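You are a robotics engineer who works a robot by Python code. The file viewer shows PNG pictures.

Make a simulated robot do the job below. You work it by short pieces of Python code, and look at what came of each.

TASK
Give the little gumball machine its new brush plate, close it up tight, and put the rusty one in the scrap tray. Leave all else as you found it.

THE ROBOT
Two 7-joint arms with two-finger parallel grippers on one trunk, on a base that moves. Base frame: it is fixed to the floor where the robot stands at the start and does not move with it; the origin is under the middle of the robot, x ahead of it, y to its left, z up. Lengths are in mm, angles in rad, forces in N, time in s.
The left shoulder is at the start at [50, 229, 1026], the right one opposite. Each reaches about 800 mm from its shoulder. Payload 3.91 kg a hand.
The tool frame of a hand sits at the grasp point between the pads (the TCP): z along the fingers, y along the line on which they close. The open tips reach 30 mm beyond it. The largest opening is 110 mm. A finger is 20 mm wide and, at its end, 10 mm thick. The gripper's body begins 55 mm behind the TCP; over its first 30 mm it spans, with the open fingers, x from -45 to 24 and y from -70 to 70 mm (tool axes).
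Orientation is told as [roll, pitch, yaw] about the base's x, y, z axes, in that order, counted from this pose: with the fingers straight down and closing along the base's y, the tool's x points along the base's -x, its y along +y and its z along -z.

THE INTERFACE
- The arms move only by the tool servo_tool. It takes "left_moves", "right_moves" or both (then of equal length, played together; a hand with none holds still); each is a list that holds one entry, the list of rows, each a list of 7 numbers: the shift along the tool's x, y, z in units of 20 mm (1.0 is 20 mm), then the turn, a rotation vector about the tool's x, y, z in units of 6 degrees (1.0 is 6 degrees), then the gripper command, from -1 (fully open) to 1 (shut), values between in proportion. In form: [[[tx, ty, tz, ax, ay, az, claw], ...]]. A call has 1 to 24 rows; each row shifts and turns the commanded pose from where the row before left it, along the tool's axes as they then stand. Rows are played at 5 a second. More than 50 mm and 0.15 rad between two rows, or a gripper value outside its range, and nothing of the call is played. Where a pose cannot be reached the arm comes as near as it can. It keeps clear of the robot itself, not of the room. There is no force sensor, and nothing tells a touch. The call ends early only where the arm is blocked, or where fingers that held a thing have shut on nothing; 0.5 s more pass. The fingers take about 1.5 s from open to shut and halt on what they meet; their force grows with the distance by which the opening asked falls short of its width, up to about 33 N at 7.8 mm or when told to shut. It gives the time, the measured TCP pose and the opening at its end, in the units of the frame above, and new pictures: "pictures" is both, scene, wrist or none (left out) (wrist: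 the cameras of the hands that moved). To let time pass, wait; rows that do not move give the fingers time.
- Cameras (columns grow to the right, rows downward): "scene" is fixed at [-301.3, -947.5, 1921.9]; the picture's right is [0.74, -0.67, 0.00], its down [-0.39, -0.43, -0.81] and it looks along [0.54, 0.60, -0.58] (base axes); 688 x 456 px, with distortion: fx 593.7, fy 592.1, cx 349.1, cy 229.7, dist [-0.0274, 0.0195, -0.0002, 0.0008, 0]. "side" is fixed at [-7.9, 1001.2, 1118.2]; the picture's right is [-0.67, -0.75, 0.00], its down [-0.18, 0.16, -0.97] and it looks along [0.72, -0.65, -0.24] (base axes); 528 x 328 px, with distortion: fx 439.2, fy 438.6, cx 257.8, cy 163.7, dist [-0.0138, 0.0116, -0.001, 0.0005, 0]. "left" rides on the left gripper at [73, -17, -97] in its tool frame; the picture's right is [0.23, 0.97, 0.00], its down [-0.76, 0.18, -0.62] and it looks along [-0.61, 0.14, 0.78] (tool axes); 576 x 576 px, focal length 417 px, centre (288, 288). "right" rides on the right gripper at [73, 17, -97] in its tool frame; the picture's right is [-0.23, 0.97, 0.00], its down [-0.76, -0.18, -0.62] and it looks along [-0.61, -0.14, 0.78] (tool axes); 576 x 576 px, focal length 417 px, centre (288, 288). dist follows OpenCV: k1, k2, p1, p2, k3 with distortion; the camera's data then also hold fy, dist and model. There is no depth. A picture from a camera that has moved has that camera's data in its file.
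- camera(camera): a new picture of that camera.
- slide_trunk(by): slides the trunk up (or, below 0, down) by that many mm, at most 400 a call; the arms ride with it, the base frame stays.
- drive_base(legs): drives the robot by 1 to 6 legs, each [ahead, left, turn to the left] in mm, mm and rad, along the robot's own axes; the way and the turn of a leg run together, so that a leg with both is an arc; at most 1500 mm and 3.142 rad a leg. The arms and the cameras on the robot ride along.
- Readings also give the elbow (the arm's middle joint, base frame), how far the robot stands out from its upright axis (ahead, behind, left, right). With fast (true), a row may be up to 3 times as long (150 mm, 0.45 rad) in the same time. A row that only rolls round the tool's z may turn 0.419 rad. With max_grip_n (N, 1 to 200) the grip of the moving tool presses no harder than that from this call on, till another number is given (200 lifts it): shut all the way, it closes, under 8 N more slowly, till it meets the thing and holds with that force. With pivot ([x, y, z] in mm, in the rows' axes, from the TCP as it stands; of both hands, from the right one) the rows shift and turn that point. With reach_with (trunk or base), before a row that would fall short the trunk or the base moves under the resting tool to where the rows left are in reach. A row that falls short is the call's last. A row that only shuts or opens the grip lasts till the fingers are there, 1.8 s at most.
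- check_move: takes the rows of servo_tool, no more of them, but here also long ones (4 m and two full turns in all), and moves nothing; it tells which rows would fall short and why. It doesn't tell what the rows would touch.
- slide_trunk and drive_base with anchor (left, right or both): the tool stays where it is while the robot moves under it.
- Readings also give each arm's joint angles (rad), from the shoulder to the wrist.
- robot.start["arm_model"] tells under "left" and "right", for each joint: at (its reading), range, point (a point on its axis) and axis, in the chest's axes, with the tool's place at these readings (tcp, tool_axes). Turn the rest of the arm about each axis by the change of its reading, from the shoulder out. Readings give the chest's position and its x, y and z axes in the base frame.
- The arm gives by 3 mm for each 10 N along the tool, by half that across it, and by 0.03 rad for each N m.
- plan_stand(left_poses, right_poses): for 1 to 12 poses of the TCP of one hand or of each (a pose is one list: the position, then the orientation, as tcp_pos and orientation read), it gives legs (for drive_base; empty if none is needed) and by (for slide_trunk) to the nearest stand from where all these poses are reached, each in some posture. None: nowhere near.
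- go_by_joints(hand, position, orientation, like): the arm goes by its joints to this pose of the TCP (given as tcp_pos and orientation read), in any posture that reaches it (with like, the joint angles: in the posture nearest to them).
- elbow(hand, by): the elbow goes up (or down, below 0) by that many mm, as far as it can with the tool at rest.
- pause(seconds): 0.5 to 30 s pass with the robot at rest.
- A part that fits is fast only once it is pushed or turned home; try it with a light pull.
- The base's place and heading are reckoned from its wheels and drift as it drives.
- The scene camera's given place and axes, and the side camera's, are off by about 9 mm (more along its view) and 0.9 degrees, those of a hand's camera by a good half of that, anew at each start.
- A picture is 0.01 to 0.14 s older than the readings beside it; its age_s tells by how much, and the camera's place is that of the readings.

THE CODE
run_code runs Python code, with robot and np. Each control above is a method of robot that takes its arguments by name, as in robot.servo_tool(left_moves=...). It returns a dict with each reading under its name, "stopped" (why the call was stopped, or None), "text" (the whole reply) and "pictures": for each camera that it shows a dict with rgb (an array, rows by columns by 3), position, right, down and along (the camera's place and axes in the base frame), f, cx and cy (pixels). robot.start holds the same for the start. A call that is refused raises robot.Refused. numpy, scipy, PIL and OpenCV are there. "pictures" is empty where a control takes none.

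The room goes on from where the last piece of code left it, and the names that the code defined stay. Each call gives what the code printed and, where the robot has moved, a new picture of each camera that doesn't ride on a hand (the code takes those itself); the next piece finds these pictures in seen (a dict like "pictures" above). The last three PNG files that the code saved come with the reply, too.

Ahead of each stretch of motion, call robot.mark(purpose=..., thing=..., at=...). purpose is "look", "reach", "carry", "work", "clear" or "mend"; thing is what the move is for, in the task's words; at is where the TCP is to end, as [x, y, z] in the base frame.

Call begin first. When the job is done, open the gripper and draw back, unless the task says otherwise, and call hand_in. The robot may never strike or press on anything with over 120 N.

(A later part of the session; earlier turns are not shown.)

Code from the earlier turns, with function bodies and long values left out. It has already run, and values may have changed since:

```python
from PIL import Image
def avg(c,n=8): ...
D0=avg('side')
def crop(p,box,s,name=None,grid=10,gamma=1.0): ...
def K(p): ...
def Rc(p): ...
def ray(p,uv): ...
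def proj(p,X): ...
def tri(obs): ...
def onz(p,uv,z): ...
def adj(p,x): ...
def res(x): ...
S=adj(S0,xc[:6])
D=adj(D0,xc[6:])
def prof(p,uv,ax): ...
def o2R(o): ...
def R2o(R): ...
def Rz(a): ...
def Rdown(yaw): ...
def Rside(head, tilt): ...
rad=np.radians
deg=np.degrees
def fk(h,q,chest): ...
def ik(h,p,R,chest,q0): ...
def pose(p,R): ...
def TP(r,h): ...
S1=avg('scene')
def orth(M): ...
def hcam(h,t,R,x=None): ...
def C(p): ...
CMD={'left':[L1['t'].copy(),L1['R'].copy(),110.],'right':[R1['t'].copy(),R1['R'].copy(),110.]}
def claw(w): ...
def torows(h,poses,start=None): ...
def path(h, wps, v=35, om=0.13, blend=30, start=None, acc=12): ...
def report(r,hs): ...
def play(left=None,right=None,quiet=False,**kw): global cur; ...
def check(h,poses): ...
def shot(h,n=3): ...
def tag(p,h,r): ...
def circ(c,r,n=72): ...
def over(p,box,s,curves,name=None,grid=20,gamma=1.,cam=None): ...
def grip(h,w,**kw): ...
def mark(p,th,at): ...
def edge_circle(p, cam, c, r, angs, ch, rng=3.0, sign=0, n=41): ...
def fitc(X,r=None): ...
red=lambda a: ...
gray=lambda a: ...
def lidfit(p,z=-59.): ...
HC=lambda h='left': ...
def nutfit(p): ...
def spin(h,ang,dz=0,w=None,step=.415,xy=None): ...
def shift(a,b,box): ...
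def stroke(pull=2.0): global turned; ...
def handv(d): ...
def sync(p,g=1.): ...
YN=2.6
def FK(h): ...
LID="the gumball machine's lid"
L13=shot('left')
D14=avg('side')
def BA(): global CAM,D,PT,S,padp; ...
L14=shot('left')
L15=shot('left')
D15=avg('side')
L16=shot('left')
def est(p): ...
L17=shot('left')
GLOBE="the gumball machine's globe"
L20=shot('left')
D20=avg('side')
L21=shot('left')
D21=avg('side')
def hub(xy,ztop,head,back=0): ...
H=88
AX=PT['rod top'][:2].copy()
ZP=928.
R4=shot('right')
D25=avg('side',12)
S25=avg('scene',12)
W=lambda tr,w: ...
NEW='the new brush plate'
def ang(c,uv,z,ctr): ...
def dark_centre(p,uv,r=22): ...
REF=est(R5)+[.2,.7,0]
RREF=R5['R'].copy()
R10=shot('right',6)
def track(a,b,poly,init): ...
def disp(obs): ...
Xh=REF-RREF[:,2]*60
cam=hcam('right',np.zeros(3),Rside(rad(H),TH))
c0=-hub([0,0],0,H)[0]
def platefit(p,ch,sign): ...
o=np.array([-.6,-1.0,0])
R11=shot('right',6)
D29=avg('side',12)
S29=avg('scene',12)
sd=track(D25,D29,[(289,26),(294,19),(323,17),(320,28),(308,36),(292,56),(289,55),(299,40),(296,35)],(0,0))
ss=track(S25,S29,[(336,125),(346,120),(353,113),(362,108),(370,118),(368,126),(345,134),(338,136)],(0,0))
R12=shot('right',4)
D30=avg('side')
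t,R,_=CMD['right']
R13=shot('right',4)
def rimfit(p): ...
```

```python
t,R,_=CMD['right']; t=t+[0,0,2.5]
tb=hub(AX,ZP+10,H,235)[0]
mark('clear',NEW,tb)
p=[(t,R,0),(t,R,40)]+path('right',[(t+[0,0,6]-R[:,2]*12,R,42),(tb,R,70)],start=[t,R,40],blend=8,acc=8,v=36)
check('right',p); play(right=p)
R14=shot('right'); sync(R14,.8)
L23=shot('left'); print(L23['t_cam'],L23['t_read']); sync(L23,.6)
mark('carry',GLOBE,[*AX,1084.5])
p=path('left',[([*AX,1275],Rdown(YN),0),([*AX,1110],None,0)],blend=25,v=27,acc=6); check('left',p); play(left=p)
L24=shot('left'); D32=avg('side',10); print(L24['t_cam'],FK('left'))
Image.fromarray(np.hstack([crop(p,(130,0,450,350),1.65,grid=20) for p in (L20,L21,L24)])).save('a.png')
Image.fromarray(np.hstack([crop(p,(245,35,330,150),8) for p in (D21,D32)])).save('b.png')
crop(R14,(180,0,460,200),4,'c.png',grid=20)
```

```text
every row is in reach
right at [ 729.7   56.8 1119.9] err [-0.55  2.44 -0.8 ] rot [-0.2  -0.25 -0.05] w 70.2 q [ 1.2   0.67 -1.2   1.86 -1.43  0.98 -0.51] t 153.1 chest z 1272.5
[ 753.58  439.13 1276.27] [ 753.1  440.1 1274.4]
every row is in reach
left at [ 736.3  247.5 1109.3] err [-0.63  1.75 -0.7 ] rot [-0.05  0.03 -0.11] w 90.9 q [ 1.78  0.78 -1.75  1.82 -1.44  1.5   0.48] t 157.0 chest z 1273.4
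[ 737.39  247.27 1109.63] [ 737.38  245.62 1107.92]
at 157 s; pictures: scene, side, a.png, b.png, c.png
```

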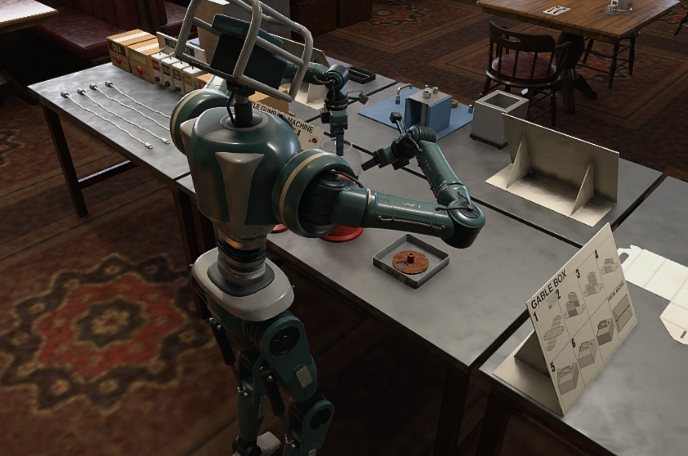

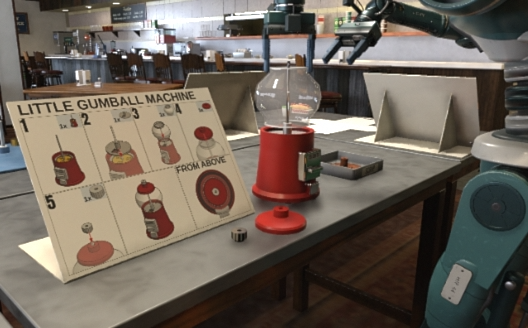

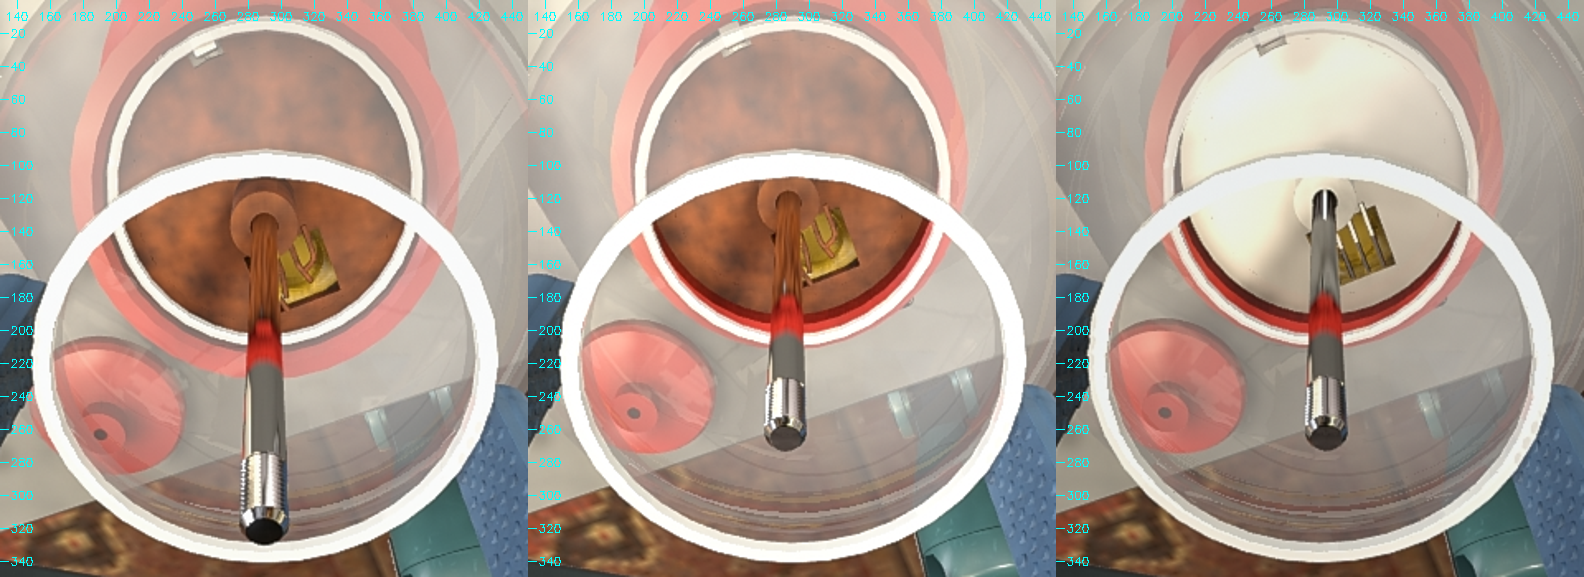

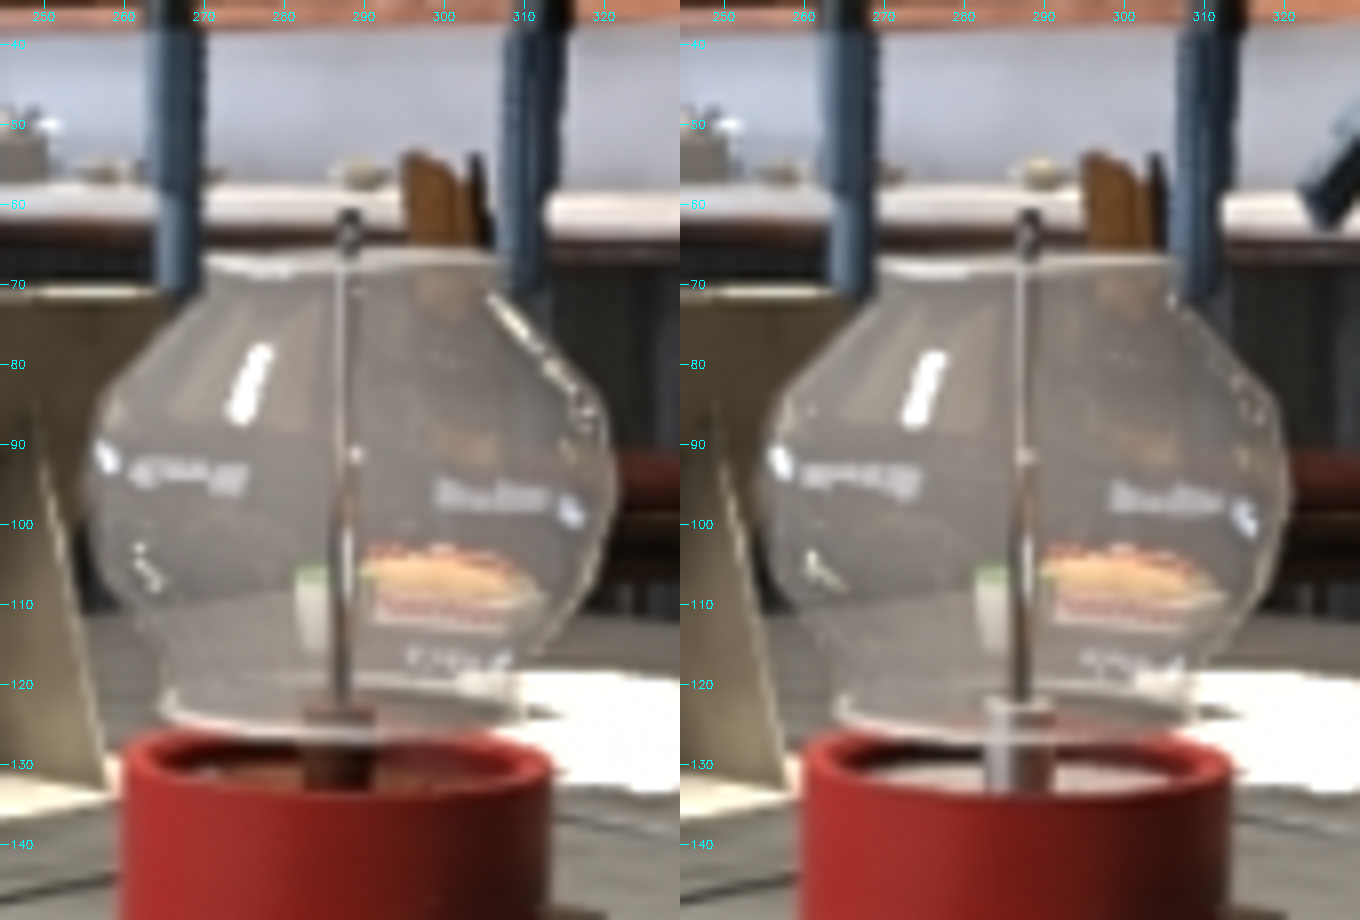

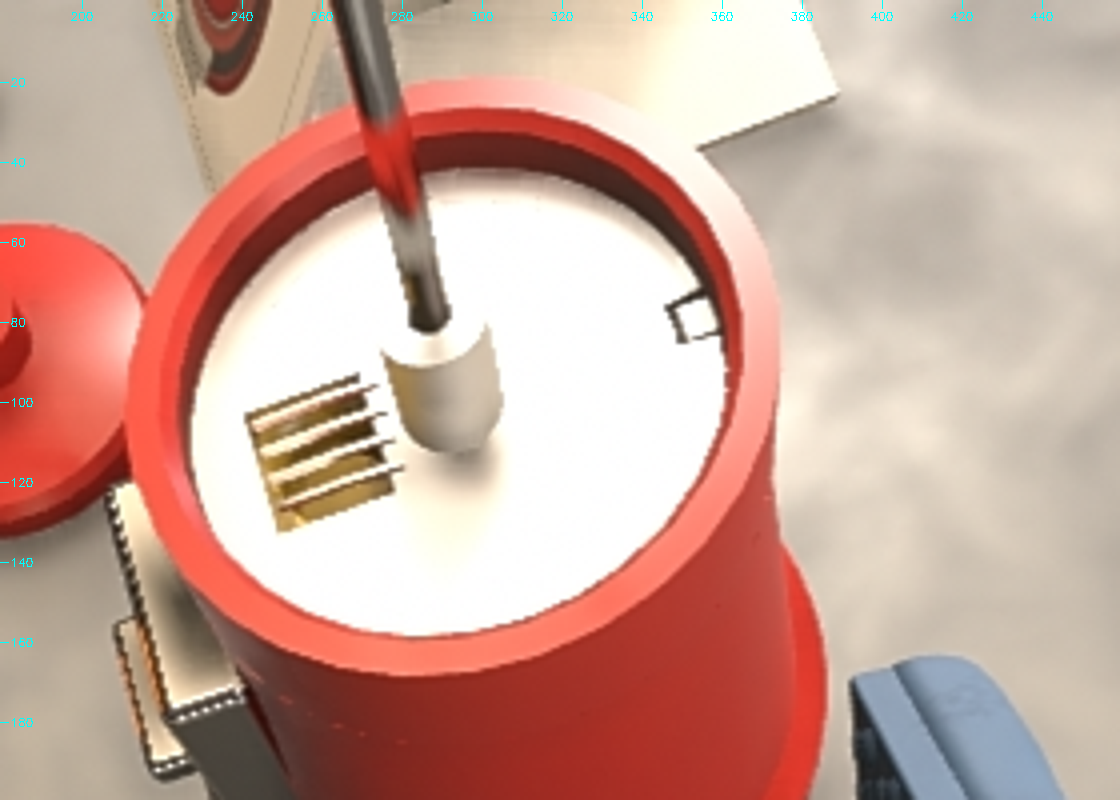

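```python
def handxy(p,uv,zt,z=None):
    t=est(p).copy()
    if z is not None: t[2]=z
    c=hcam('left',t,p['R']); return t[:2]+AX-onz(c,uv,zt)[:2]
h20=handxy(L20,(290,322),1103.5,1084.4); h24=handxy(L24,(293.7,265.5),1103.5,1109.5); print(h20,h24,handxy(L21,(285.7,266),1103.5,1110))
CMD['left'][0]=np.r_[h24,1109.5]; t=np.r_[h20,0]; R=CMD['left'][1]
play(left=[(t+[0,0,z],R,0) for z in (1107,1103,1098.5,1094,1090,1086.5,1084,1082.3)])
L25=shot('left'); D33=avg('side',10); print(L25['t_cam'],FK('left'))
print(track(D20,D33,[(264,30),(314,30),(314,44),(264,44)],(0,0)))
Image.fromarray(np.hstack([crop(p,(130,0,450,350),2.4,grid=20) for p in (L20,L25)])).save('a.png')
Image.fromarray(np.hstack([crop(p,(245,35,330,150),8) for p in (D20,D33)])).save('b.png')
```

```text
[736.74 245.89] [737.06 247.  ] [736.84 244.53]
left at [ 736.6  246.8 1083.9] err [-0.14  0.91  1.6 ] rot [-0.01 -0.13 -0.11] w 90.9 q [ 1.73  0.77 -1.77  1.83 -1.48  1.45  0.49] t 158.7 chest z 1273.6
[ 736.6   244.91 1084.7 ] [ 737.23  244.37 1082.27]
(array([-0.09, -0.02]), np.float64(0.701994028271443))
at 159 s; pictures: scene, side, a.png, b.png
```

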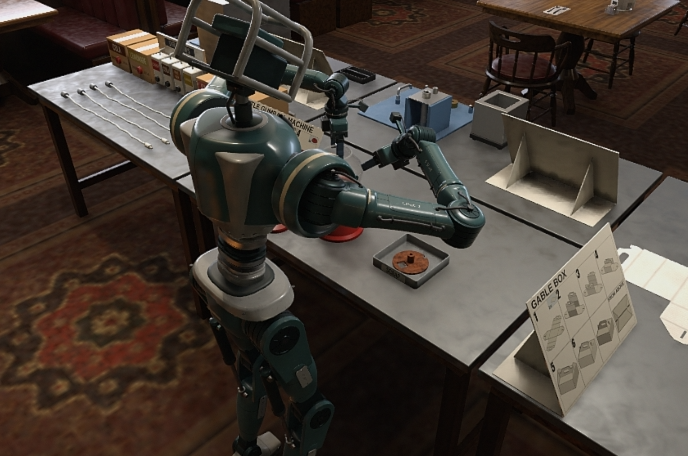

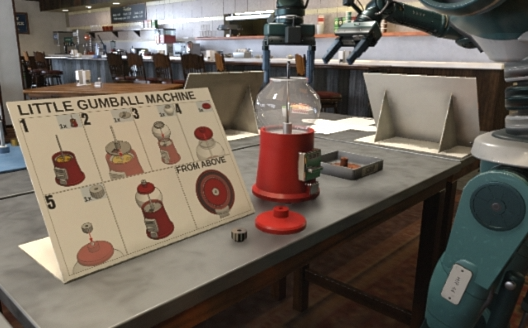

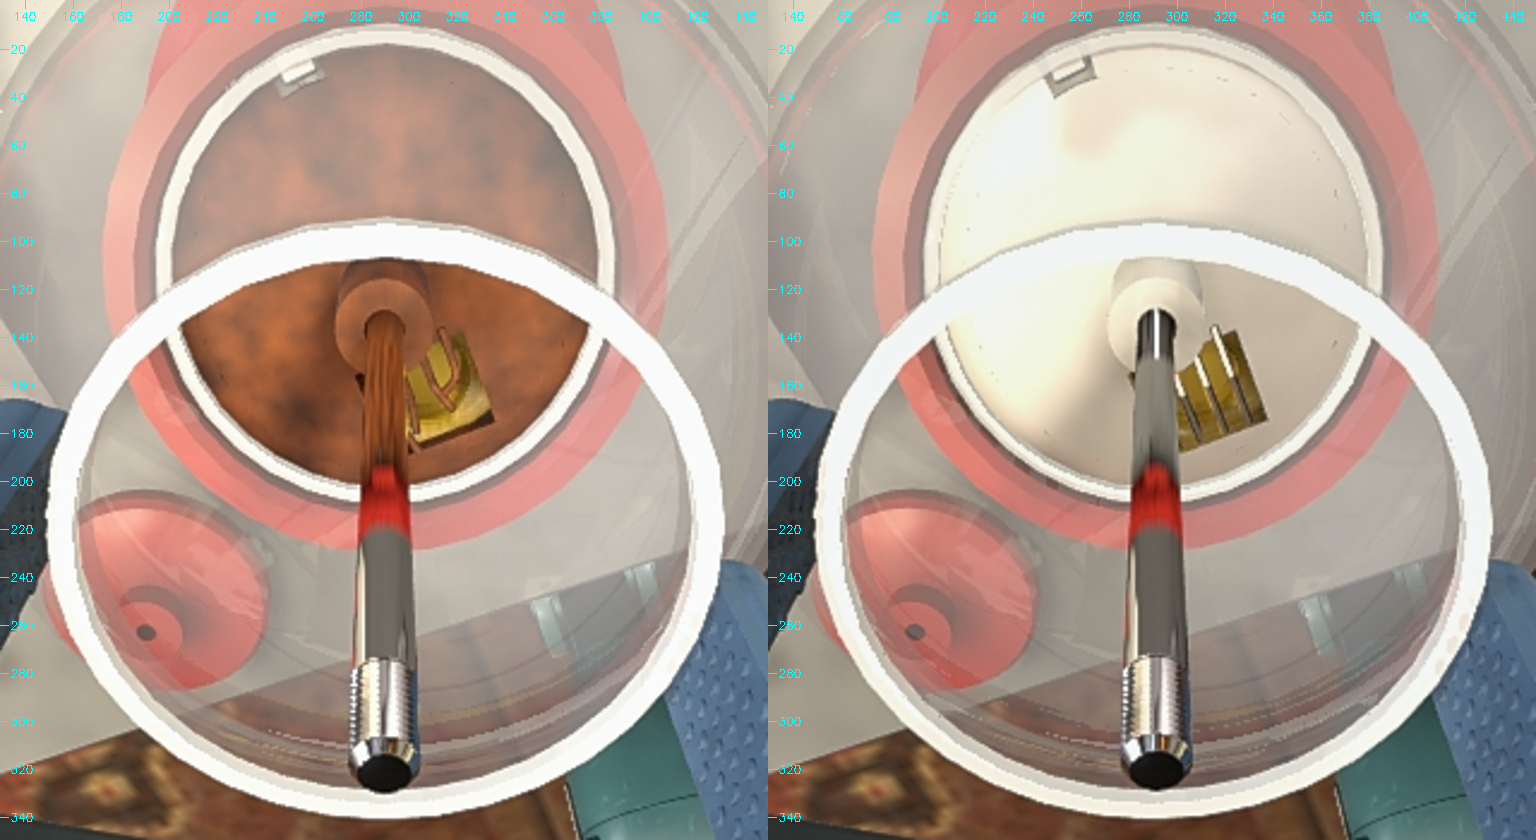

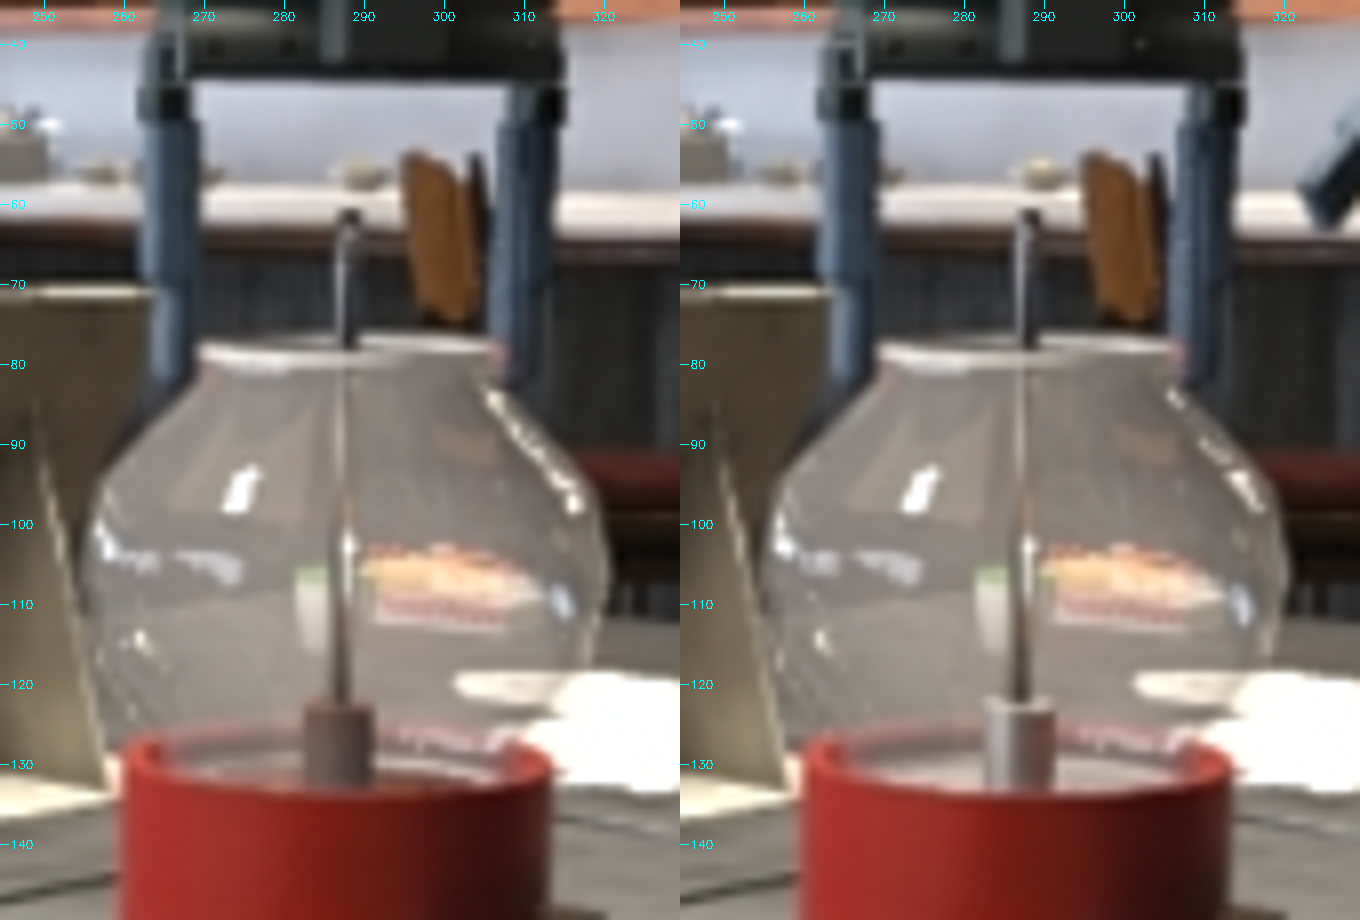

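```python
t,R,_=CMD['left']; t=t+[0,0,1.5]; LIDXY=PT['lid table'][:2].copy()
mark('clear',GLOBE,[*AX,1160])
play(left=[(t,R,0),(t,R,108)],quiet=True)
mark('reach',LID,[*LIDXY,833.5])
p=path('left',[([*AX,1165],None,108),([600,397,1165],Rdown(YN),80),([*LIDXY,1000],None,56),([*LIDXY,858],None,48)],blend=45,v=42)
check('left',p); play(left=p)
L26=shot('left'); print(L26['t_cam'],FK('left')); sync(L26,1.)
u=proj(C(L26),PT['lid table'])[0]; dc=dark_centre(L26,u,19); print(u,dc,dark_centre(L16,(290,243),20))
L17['t']=est(L17); ref=onz(C(L17),dark_centre(L17,(290,243),20)[:2],814)-L17['t']; now=onz(C(L26),dc[:2],814); print(ref,now)
crop(L26,(130,0,450,350),2.4,'a.png',grid=20)
```

```text
every row is in reach
left at [594.9 401.1 857. ] err [-1.56 -0.19 -1.  ] rot [ 0.36  0.05 -0.12] w 46.9 q [ 1.34  1.25 -2.13  2.   -2.04  0.93  0.39] t 163.3 chest z 1271.7
[596.18 399.39 857.53] [596.05 400.22 856.21]
[286.85 206.76] [288.57 204.65  11.46] [290.27 242.63  12.26]
[ -0.25  -0.07 -19.9 ] [597.28 400.37 814.  ]
at 163 s; pictures: scene, side, a.png
```

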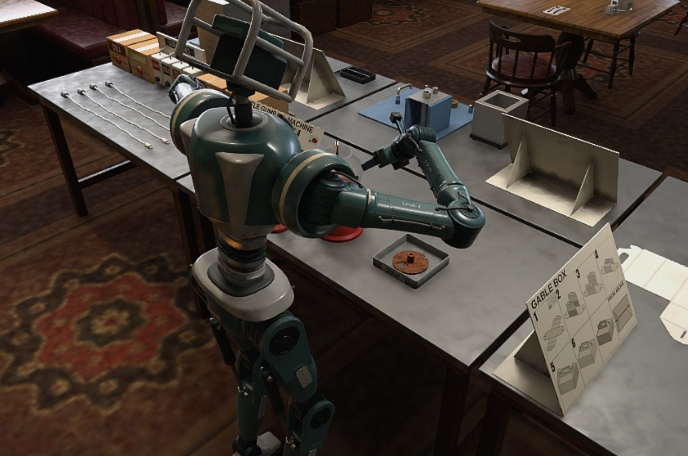

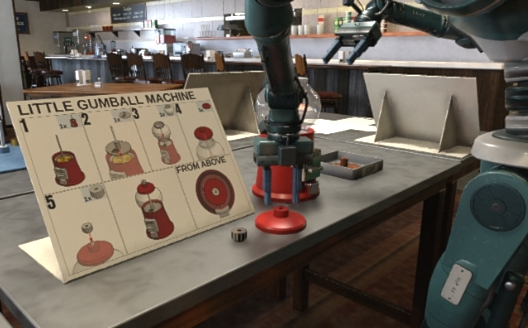

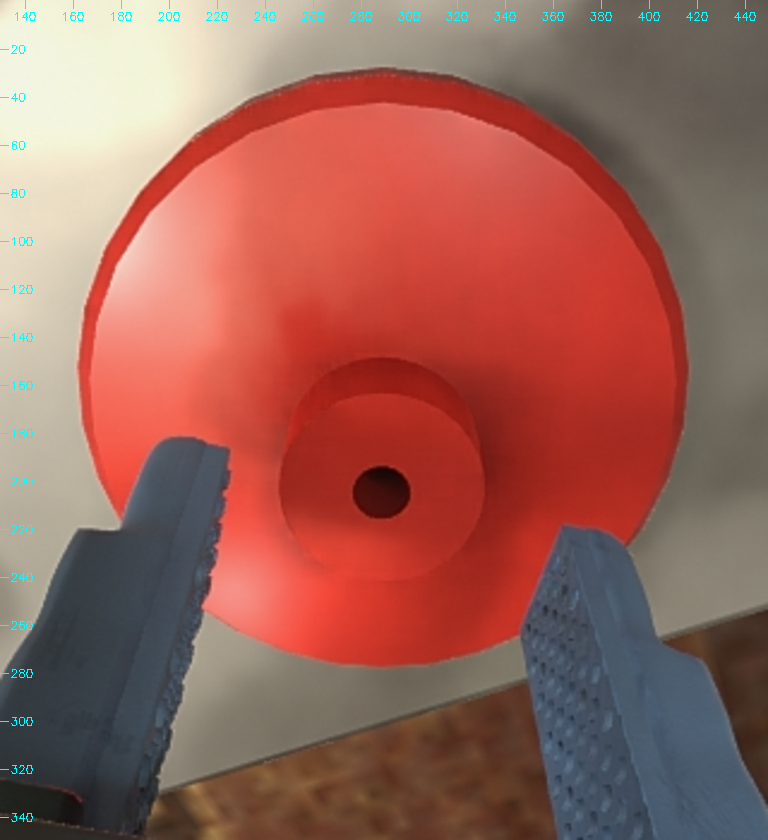

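```python
g=now[:2]-ref[:2]
p=path('left',[([*g,833.8],Rdown(YN),46)],acc=7); play(left=p+[(p[-1][0],p[-1][1],0)])
L27=shot('left'); print(dark_centre(L27,(290,243),20),L27['t_cam']); sync(L27,.4)
mark('carry',LID,[*AX,1108.5])
p=path('left',[([*g,1000],None,0),([602,395,1182],Rdown(YN),0),([*AX,1182],None,0),([*AX,1163],None,0)],blend=50,acc=7,v=40)
check('left',p); play(left=p)
L28=shot('left',5); D34=avg('side',12); S34=avg('scene',12); print(L28['t_cam'],FK('left'),dark_centre(L28,(290,243),20))
Image.fromarray(np.hstack([crop(p,(100,0,480,350),2,grid=20) for p in (L16,L28)])).save('a.png')
Image.fromarray(np.hstack([crop(D34,(250,25,326,100),10),crop(S34,(300,100,376,175),10)])).save('b.png')
HC2=lambda p:hcam('left',np.zeros(3),p['R'])
for p_,z in ((L14,1108.8),(L15,1108.8),(L16,1163.8),(L28,est(L28)[2])):
    cc=HC2(p_); a0=deg(YN)+180+12
    f=fitc(edge_circle(p_,cc,[0,0,930-z],55.5,rad(a0+np.arange(-55,56,3)),lambda a:a[...,2],rng=3,sign=-1),55.5)
    print(f, onz(cc,dark_centre(p_,(290,243),20)[:2],-19.9))
```

```text
left at [598.3 402.  835. ] err [0.77 1.56 1.2 ] rot [ 0.13 -0.01  0.29] w 31.1 q [ 1.31  1.19 -2.17  1.93 -2.06  0.86  0.42] t 165.0 chest z 1272.2
[289.17 244.1   12.41] [598.23 401.22 834.51]
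every row is in reach
left at [ 736.6  247.5 1162.1] err [-0.33  1.75 -0.9 ] rot [-0.01 -0.13  0.29] w 31.1 q [ 1.89  0.77 -1.72  1.79 -1.33  1.59  0.47] t 169.3 chest z 1271.7
[ 736.47  247.39 1162.97] [ 736.92  245.81 1162.85] [289.48 243.88  12.16]
[-2.09 -0.4  55.5   0.11] [ -3.43  -0.16 -19.9 ]
[-1.9  -0.09 55.5   0.12] [ -2.95   1.18 -19.9 ]
[-0.68  0.36 55.5   0.08] [ -0.32  -0.12 -19.9 ]
[-0.79 -0.54 55.5   0.09] [ -0.67   0.27 -19.9 ]
at 169 s; pictures: scene, side, a.png, b.png
```

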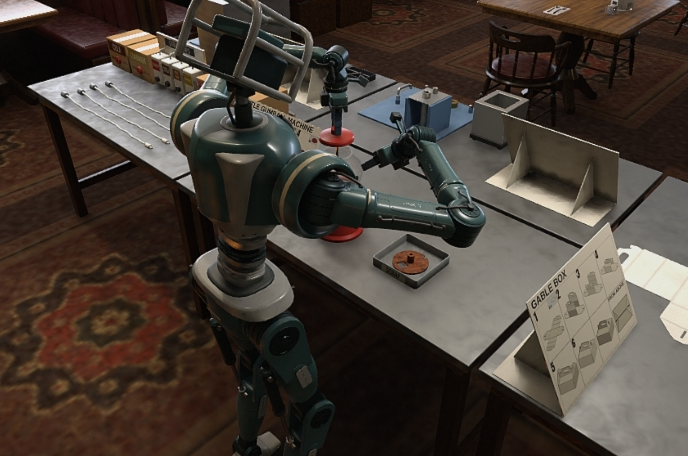

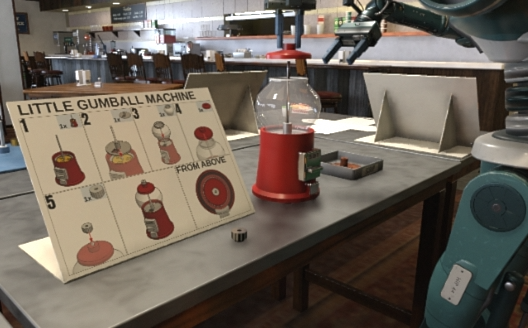

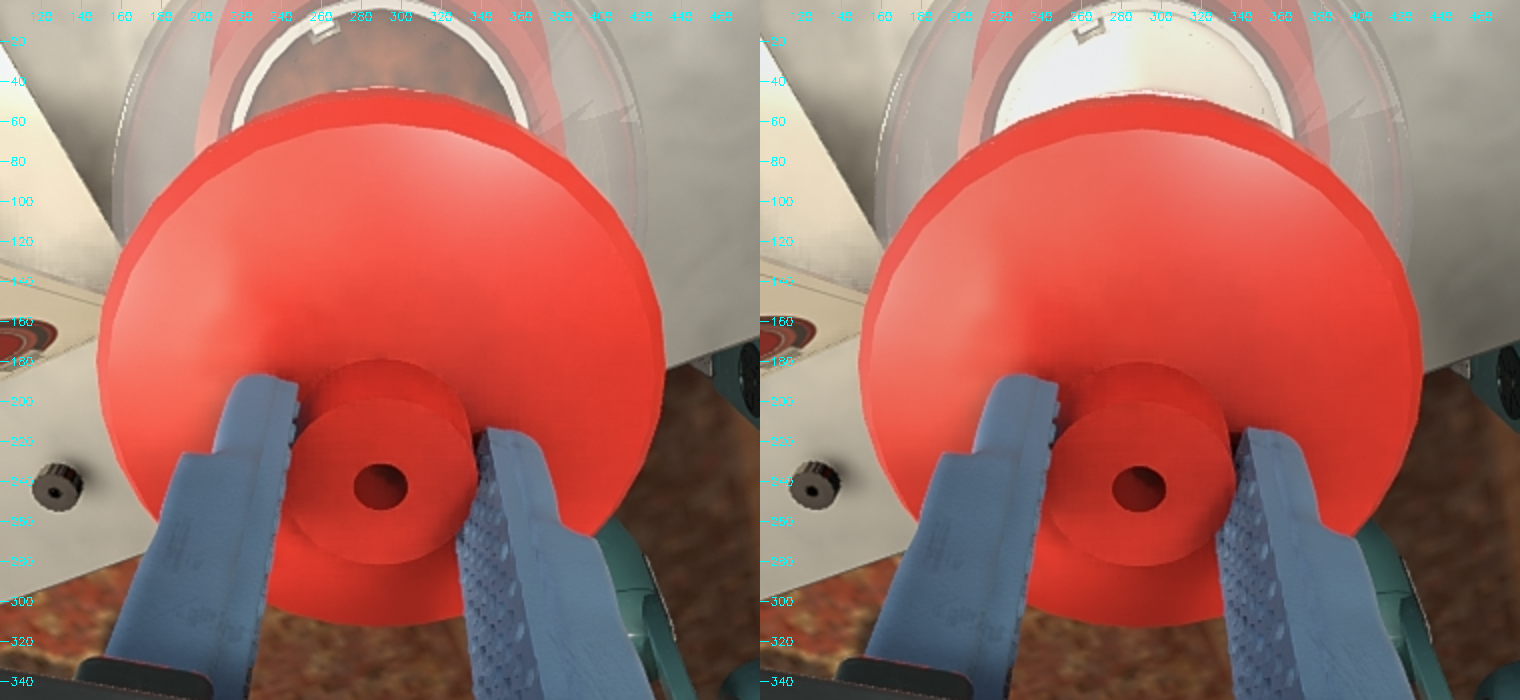

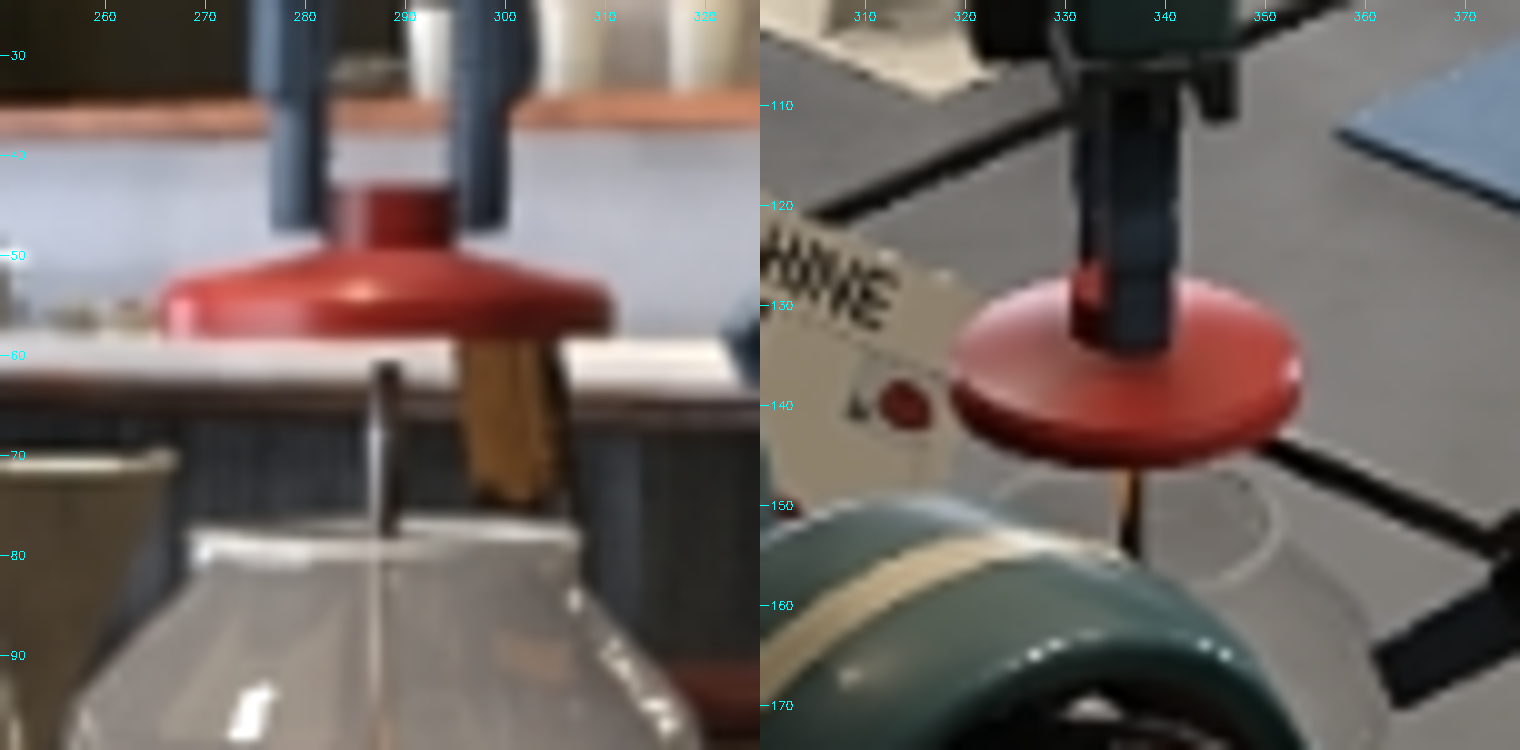

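```python
t,R,_=CMD['left']; o=np.array([.8,-.5,0])
play(left=[(t+o*k+[0,0,-z],R,0) for k,z in [(.6,3),(1,7),(1,11),(1,14.5),(1,18),(1,21.5),(1,25),(1,28)]])
L29=shot('left',3); D35=avg('side',10); print(L29['t_cam'],FK('left'),dark_centre(L29,(290,243),20))
Image.fromarray(np.hstack([crop(p,(130,20,450,330),2.3,grid=20) for p in (L28,L29)])).save('a.png')
Image.fromarray(np.hstack([crop(p,(250,15,326,100),9) for p in (D34,D35)])).save('b.png')
```

```text
left at [ 737.2  246.8 1137.5] err [-0.53  1.55  2.5 ] rot [-0.01 -0.13  0.29] w 31.1 q [ 1.84  0.77 -1.74  1.8  -1.38  1.54  0.48] t 171.2 chest z 1271.6
[ 737.    246.38 1137.35] [ 738.67  245.35 1136.73] [289.47 243.91  12.19]
at 171 s; pictures: scene, side, a.png, b.png
```

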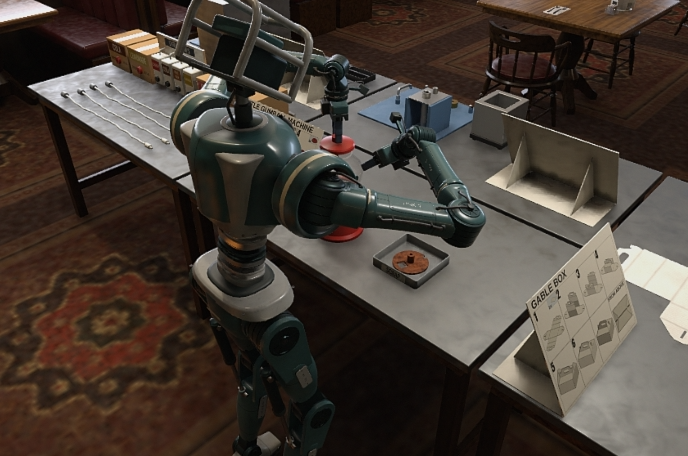

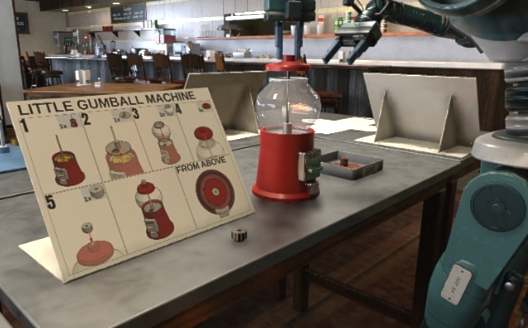

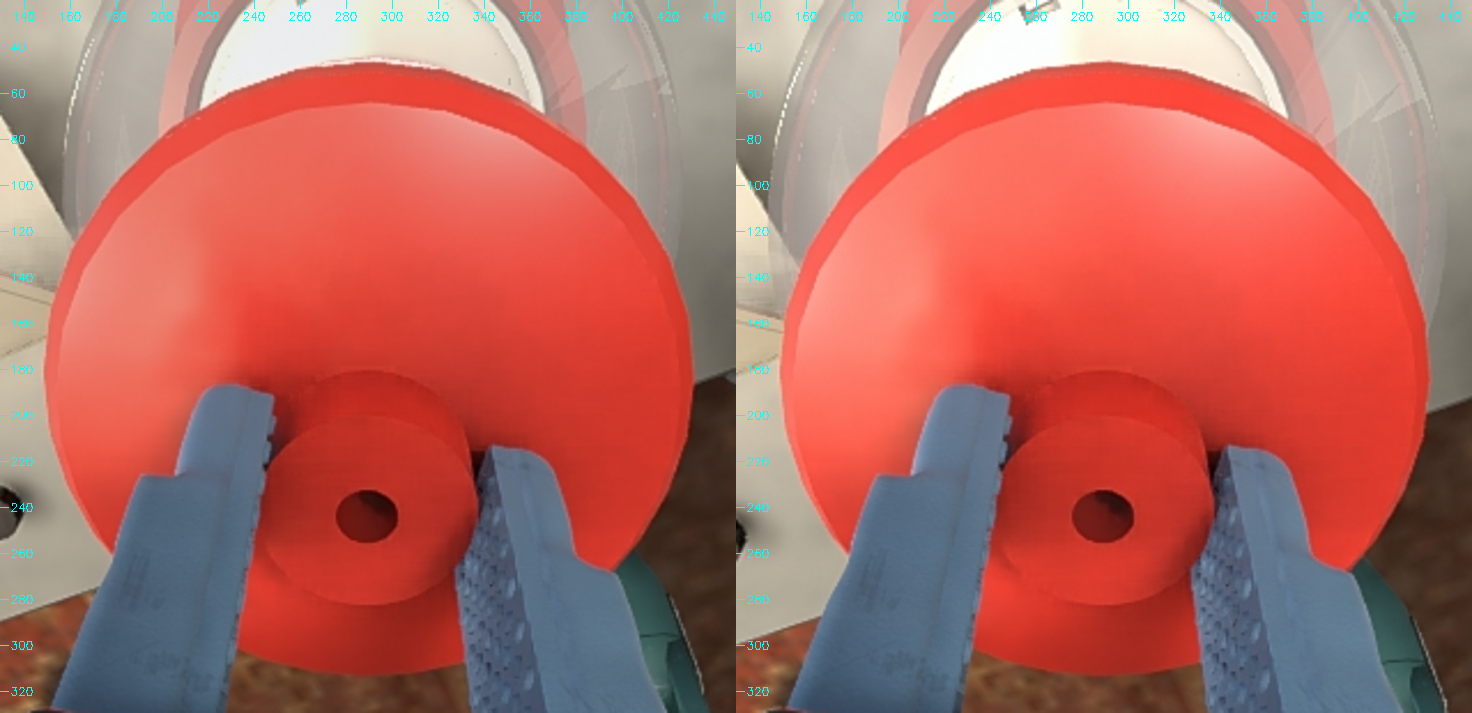

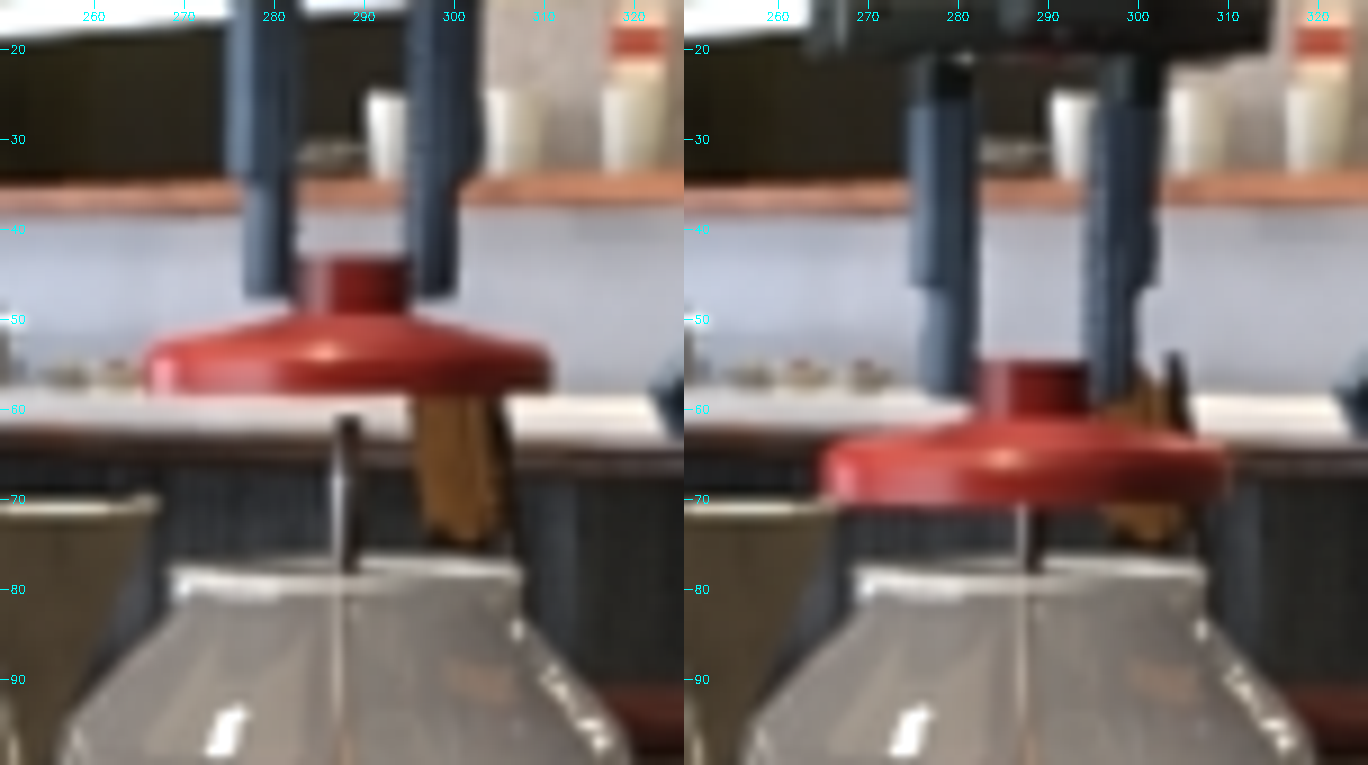

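```python
S35=avg('scene',12)
def redc(p,box):
    a=p['rgb'][box[1]:box[3],box[0]:box[2]].astype(float); r=red(a); out=[]
    for row in r:
        th=.16; i=np.nonzero(row>th)[0]
        if len(i)<3: out.append((np.nan,np.nan)); continue
        l=i[0]-(row[i[0]]-th)/(row[i[0]]-row[i[0]-1]); rr=i[-1]+(row[i[-1]]-th)/(row[i[-1]]-row[min(i[-1]+1,len(row)-1)])
        out.append((box[0]+(l+rr)/2,rr-l))
    return np.array(out).T
print(redc(S1,(315,148,360,152)),redc(S34,(316,133,360,137)),redc(S35,(316,140,360,144)))
for z in (1066,1094,1120): print(proj(S,[*AX,z]),proj(D,[*AX,z]))
print(track(D15,D35,[(264,20),(313,20),(313,32),(302,33),(302,45),(296,45),(296,33),(280,33),(280,45),(275,45),(275,33),(264,32)],(0.3,-12.7)), proj(D,[*AX,1108.8+70+28.7])-proj(D,[*AX,1108.8+70]))
print(track(D34,D35,[(276,15),(282,15),(282,30),(276,30)],(0,11)),track(D34,D35,[(264,1),(313,1),(313,8),(264,8)],(0,11.4)))
for p_,z in ((L13,1134.1),(L14,1108.8),(L15,1108.8),(L16,1163.8),(L28,1162.7),(L29,1137.3)):
    cc=HC2(p_); a0=deg(YN)+180+12
    print(fitc(edge_circle(p_,cc,[0,0,925-z],56.3,rad(a0+np.arange(-55,56,3)),lambda a:a[...,2],rng=3,sign=-1),56.3))
Image.fromarray(np.hstack([crop(p,(310,115,362,170),10) for p in (S1,S34,S35)])).save('b.png')
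```

```text
[[337.98 338.6  340.14 341.31]
 [ 29.85  30.09  27.77  25.76]] [[337.28 336.78 336.51 336.39]
 [ 31.04  33.11  33.74  33.06]] [[334.25 334.56 334.86 337.19]
 [ 37.42  38.12  38.23  33.45]]
[[336.59 151.12]] [[287.95  76.91]]
[[336.5  142.83]] [[288.22  64.78]]
[[336.41 135.  ]] [[288.48  53.38]]
(array([  0.29, -13.06]), np.float64(1.916963676866235)) [[  0.29 -13.11]]
(array([-0.61, 12.42]), np.float64(2.103852842608582)) (array([-0.27, 12.14]), np.float64(3.233004478950086))
[-2.42  1.68 56.3   0.09]
[-3.13 -0.08 56.3   0.07]
[-2.91  0.19 56.3   0.12]
[-1.67  0.67 56.3   0.09]
[-1.82 -0.25 56.3   0.06]
[-3.36  0.85 56.3   0.11]
at 171 s; pictures: b.png
```

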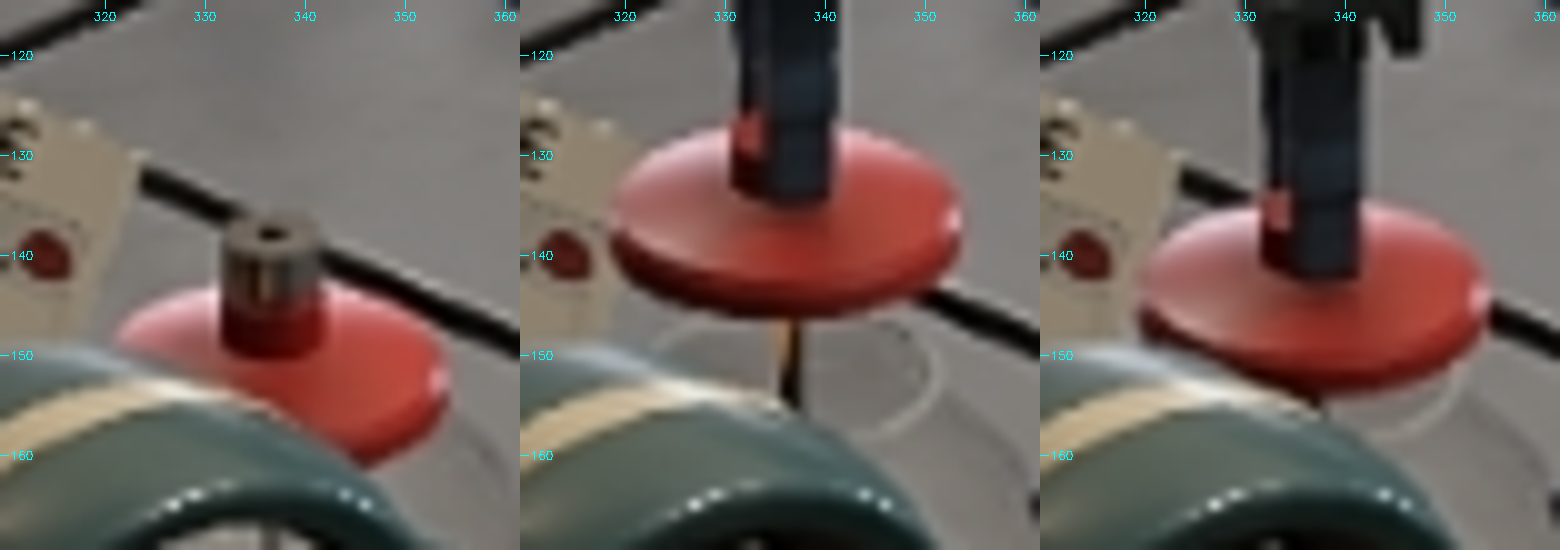

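```python
t,R,_=CMD['left']; o=np.array([-.2,.2,0])
play(left=[(t+o*k+[0,0,-z],R,0) for k,z in [(1,2),(1,5),(1,9),(1,13),(1,17),(1,21),(1,24.5),(1,27),(1,29)]])
L30=shot('left',3); D36=avg('side',10); print(L30['t_cam'],FK('left'))
print(track(D15,D36,[(264,74),(275,73),(300,73),(312,74),(312,84),(264,84)],(0,0)),track(D14,D36,[(264,74),(275,73),(300,73),(312,74),(312,84),(264,84)],(0,0)))
Image.fromarray(np.hstack([crop(p,(130,20,450,330),2.3,grid=20) for p in (L15,L30)])).save('a.png')
Image.fromarray(np.hstack([crop(p,(250,25,326,100),9) for p in (D15,D36)])).save('b.png')
```

```text
left at [ 736.3  246.  1110.4] err [-1.23  0.55  4.4 ] rot [ 0.1  -0.06  0.29] w 31.1 q [ 1.79  0.77 -1.76  1.82 -1.43  1.5   0.49] t 173.2 chest z 1271.8
[ 736.52  246.27 1109.88] [ 737.97  244.68 1109.62]
(array([0.21, 0.05]), np.float64(1.244532460731012)) (array([-0.02,  0.04]), np.float64(2.0749135838179917))
at 173 s; pictures: scene, side, a.png, b.png
```

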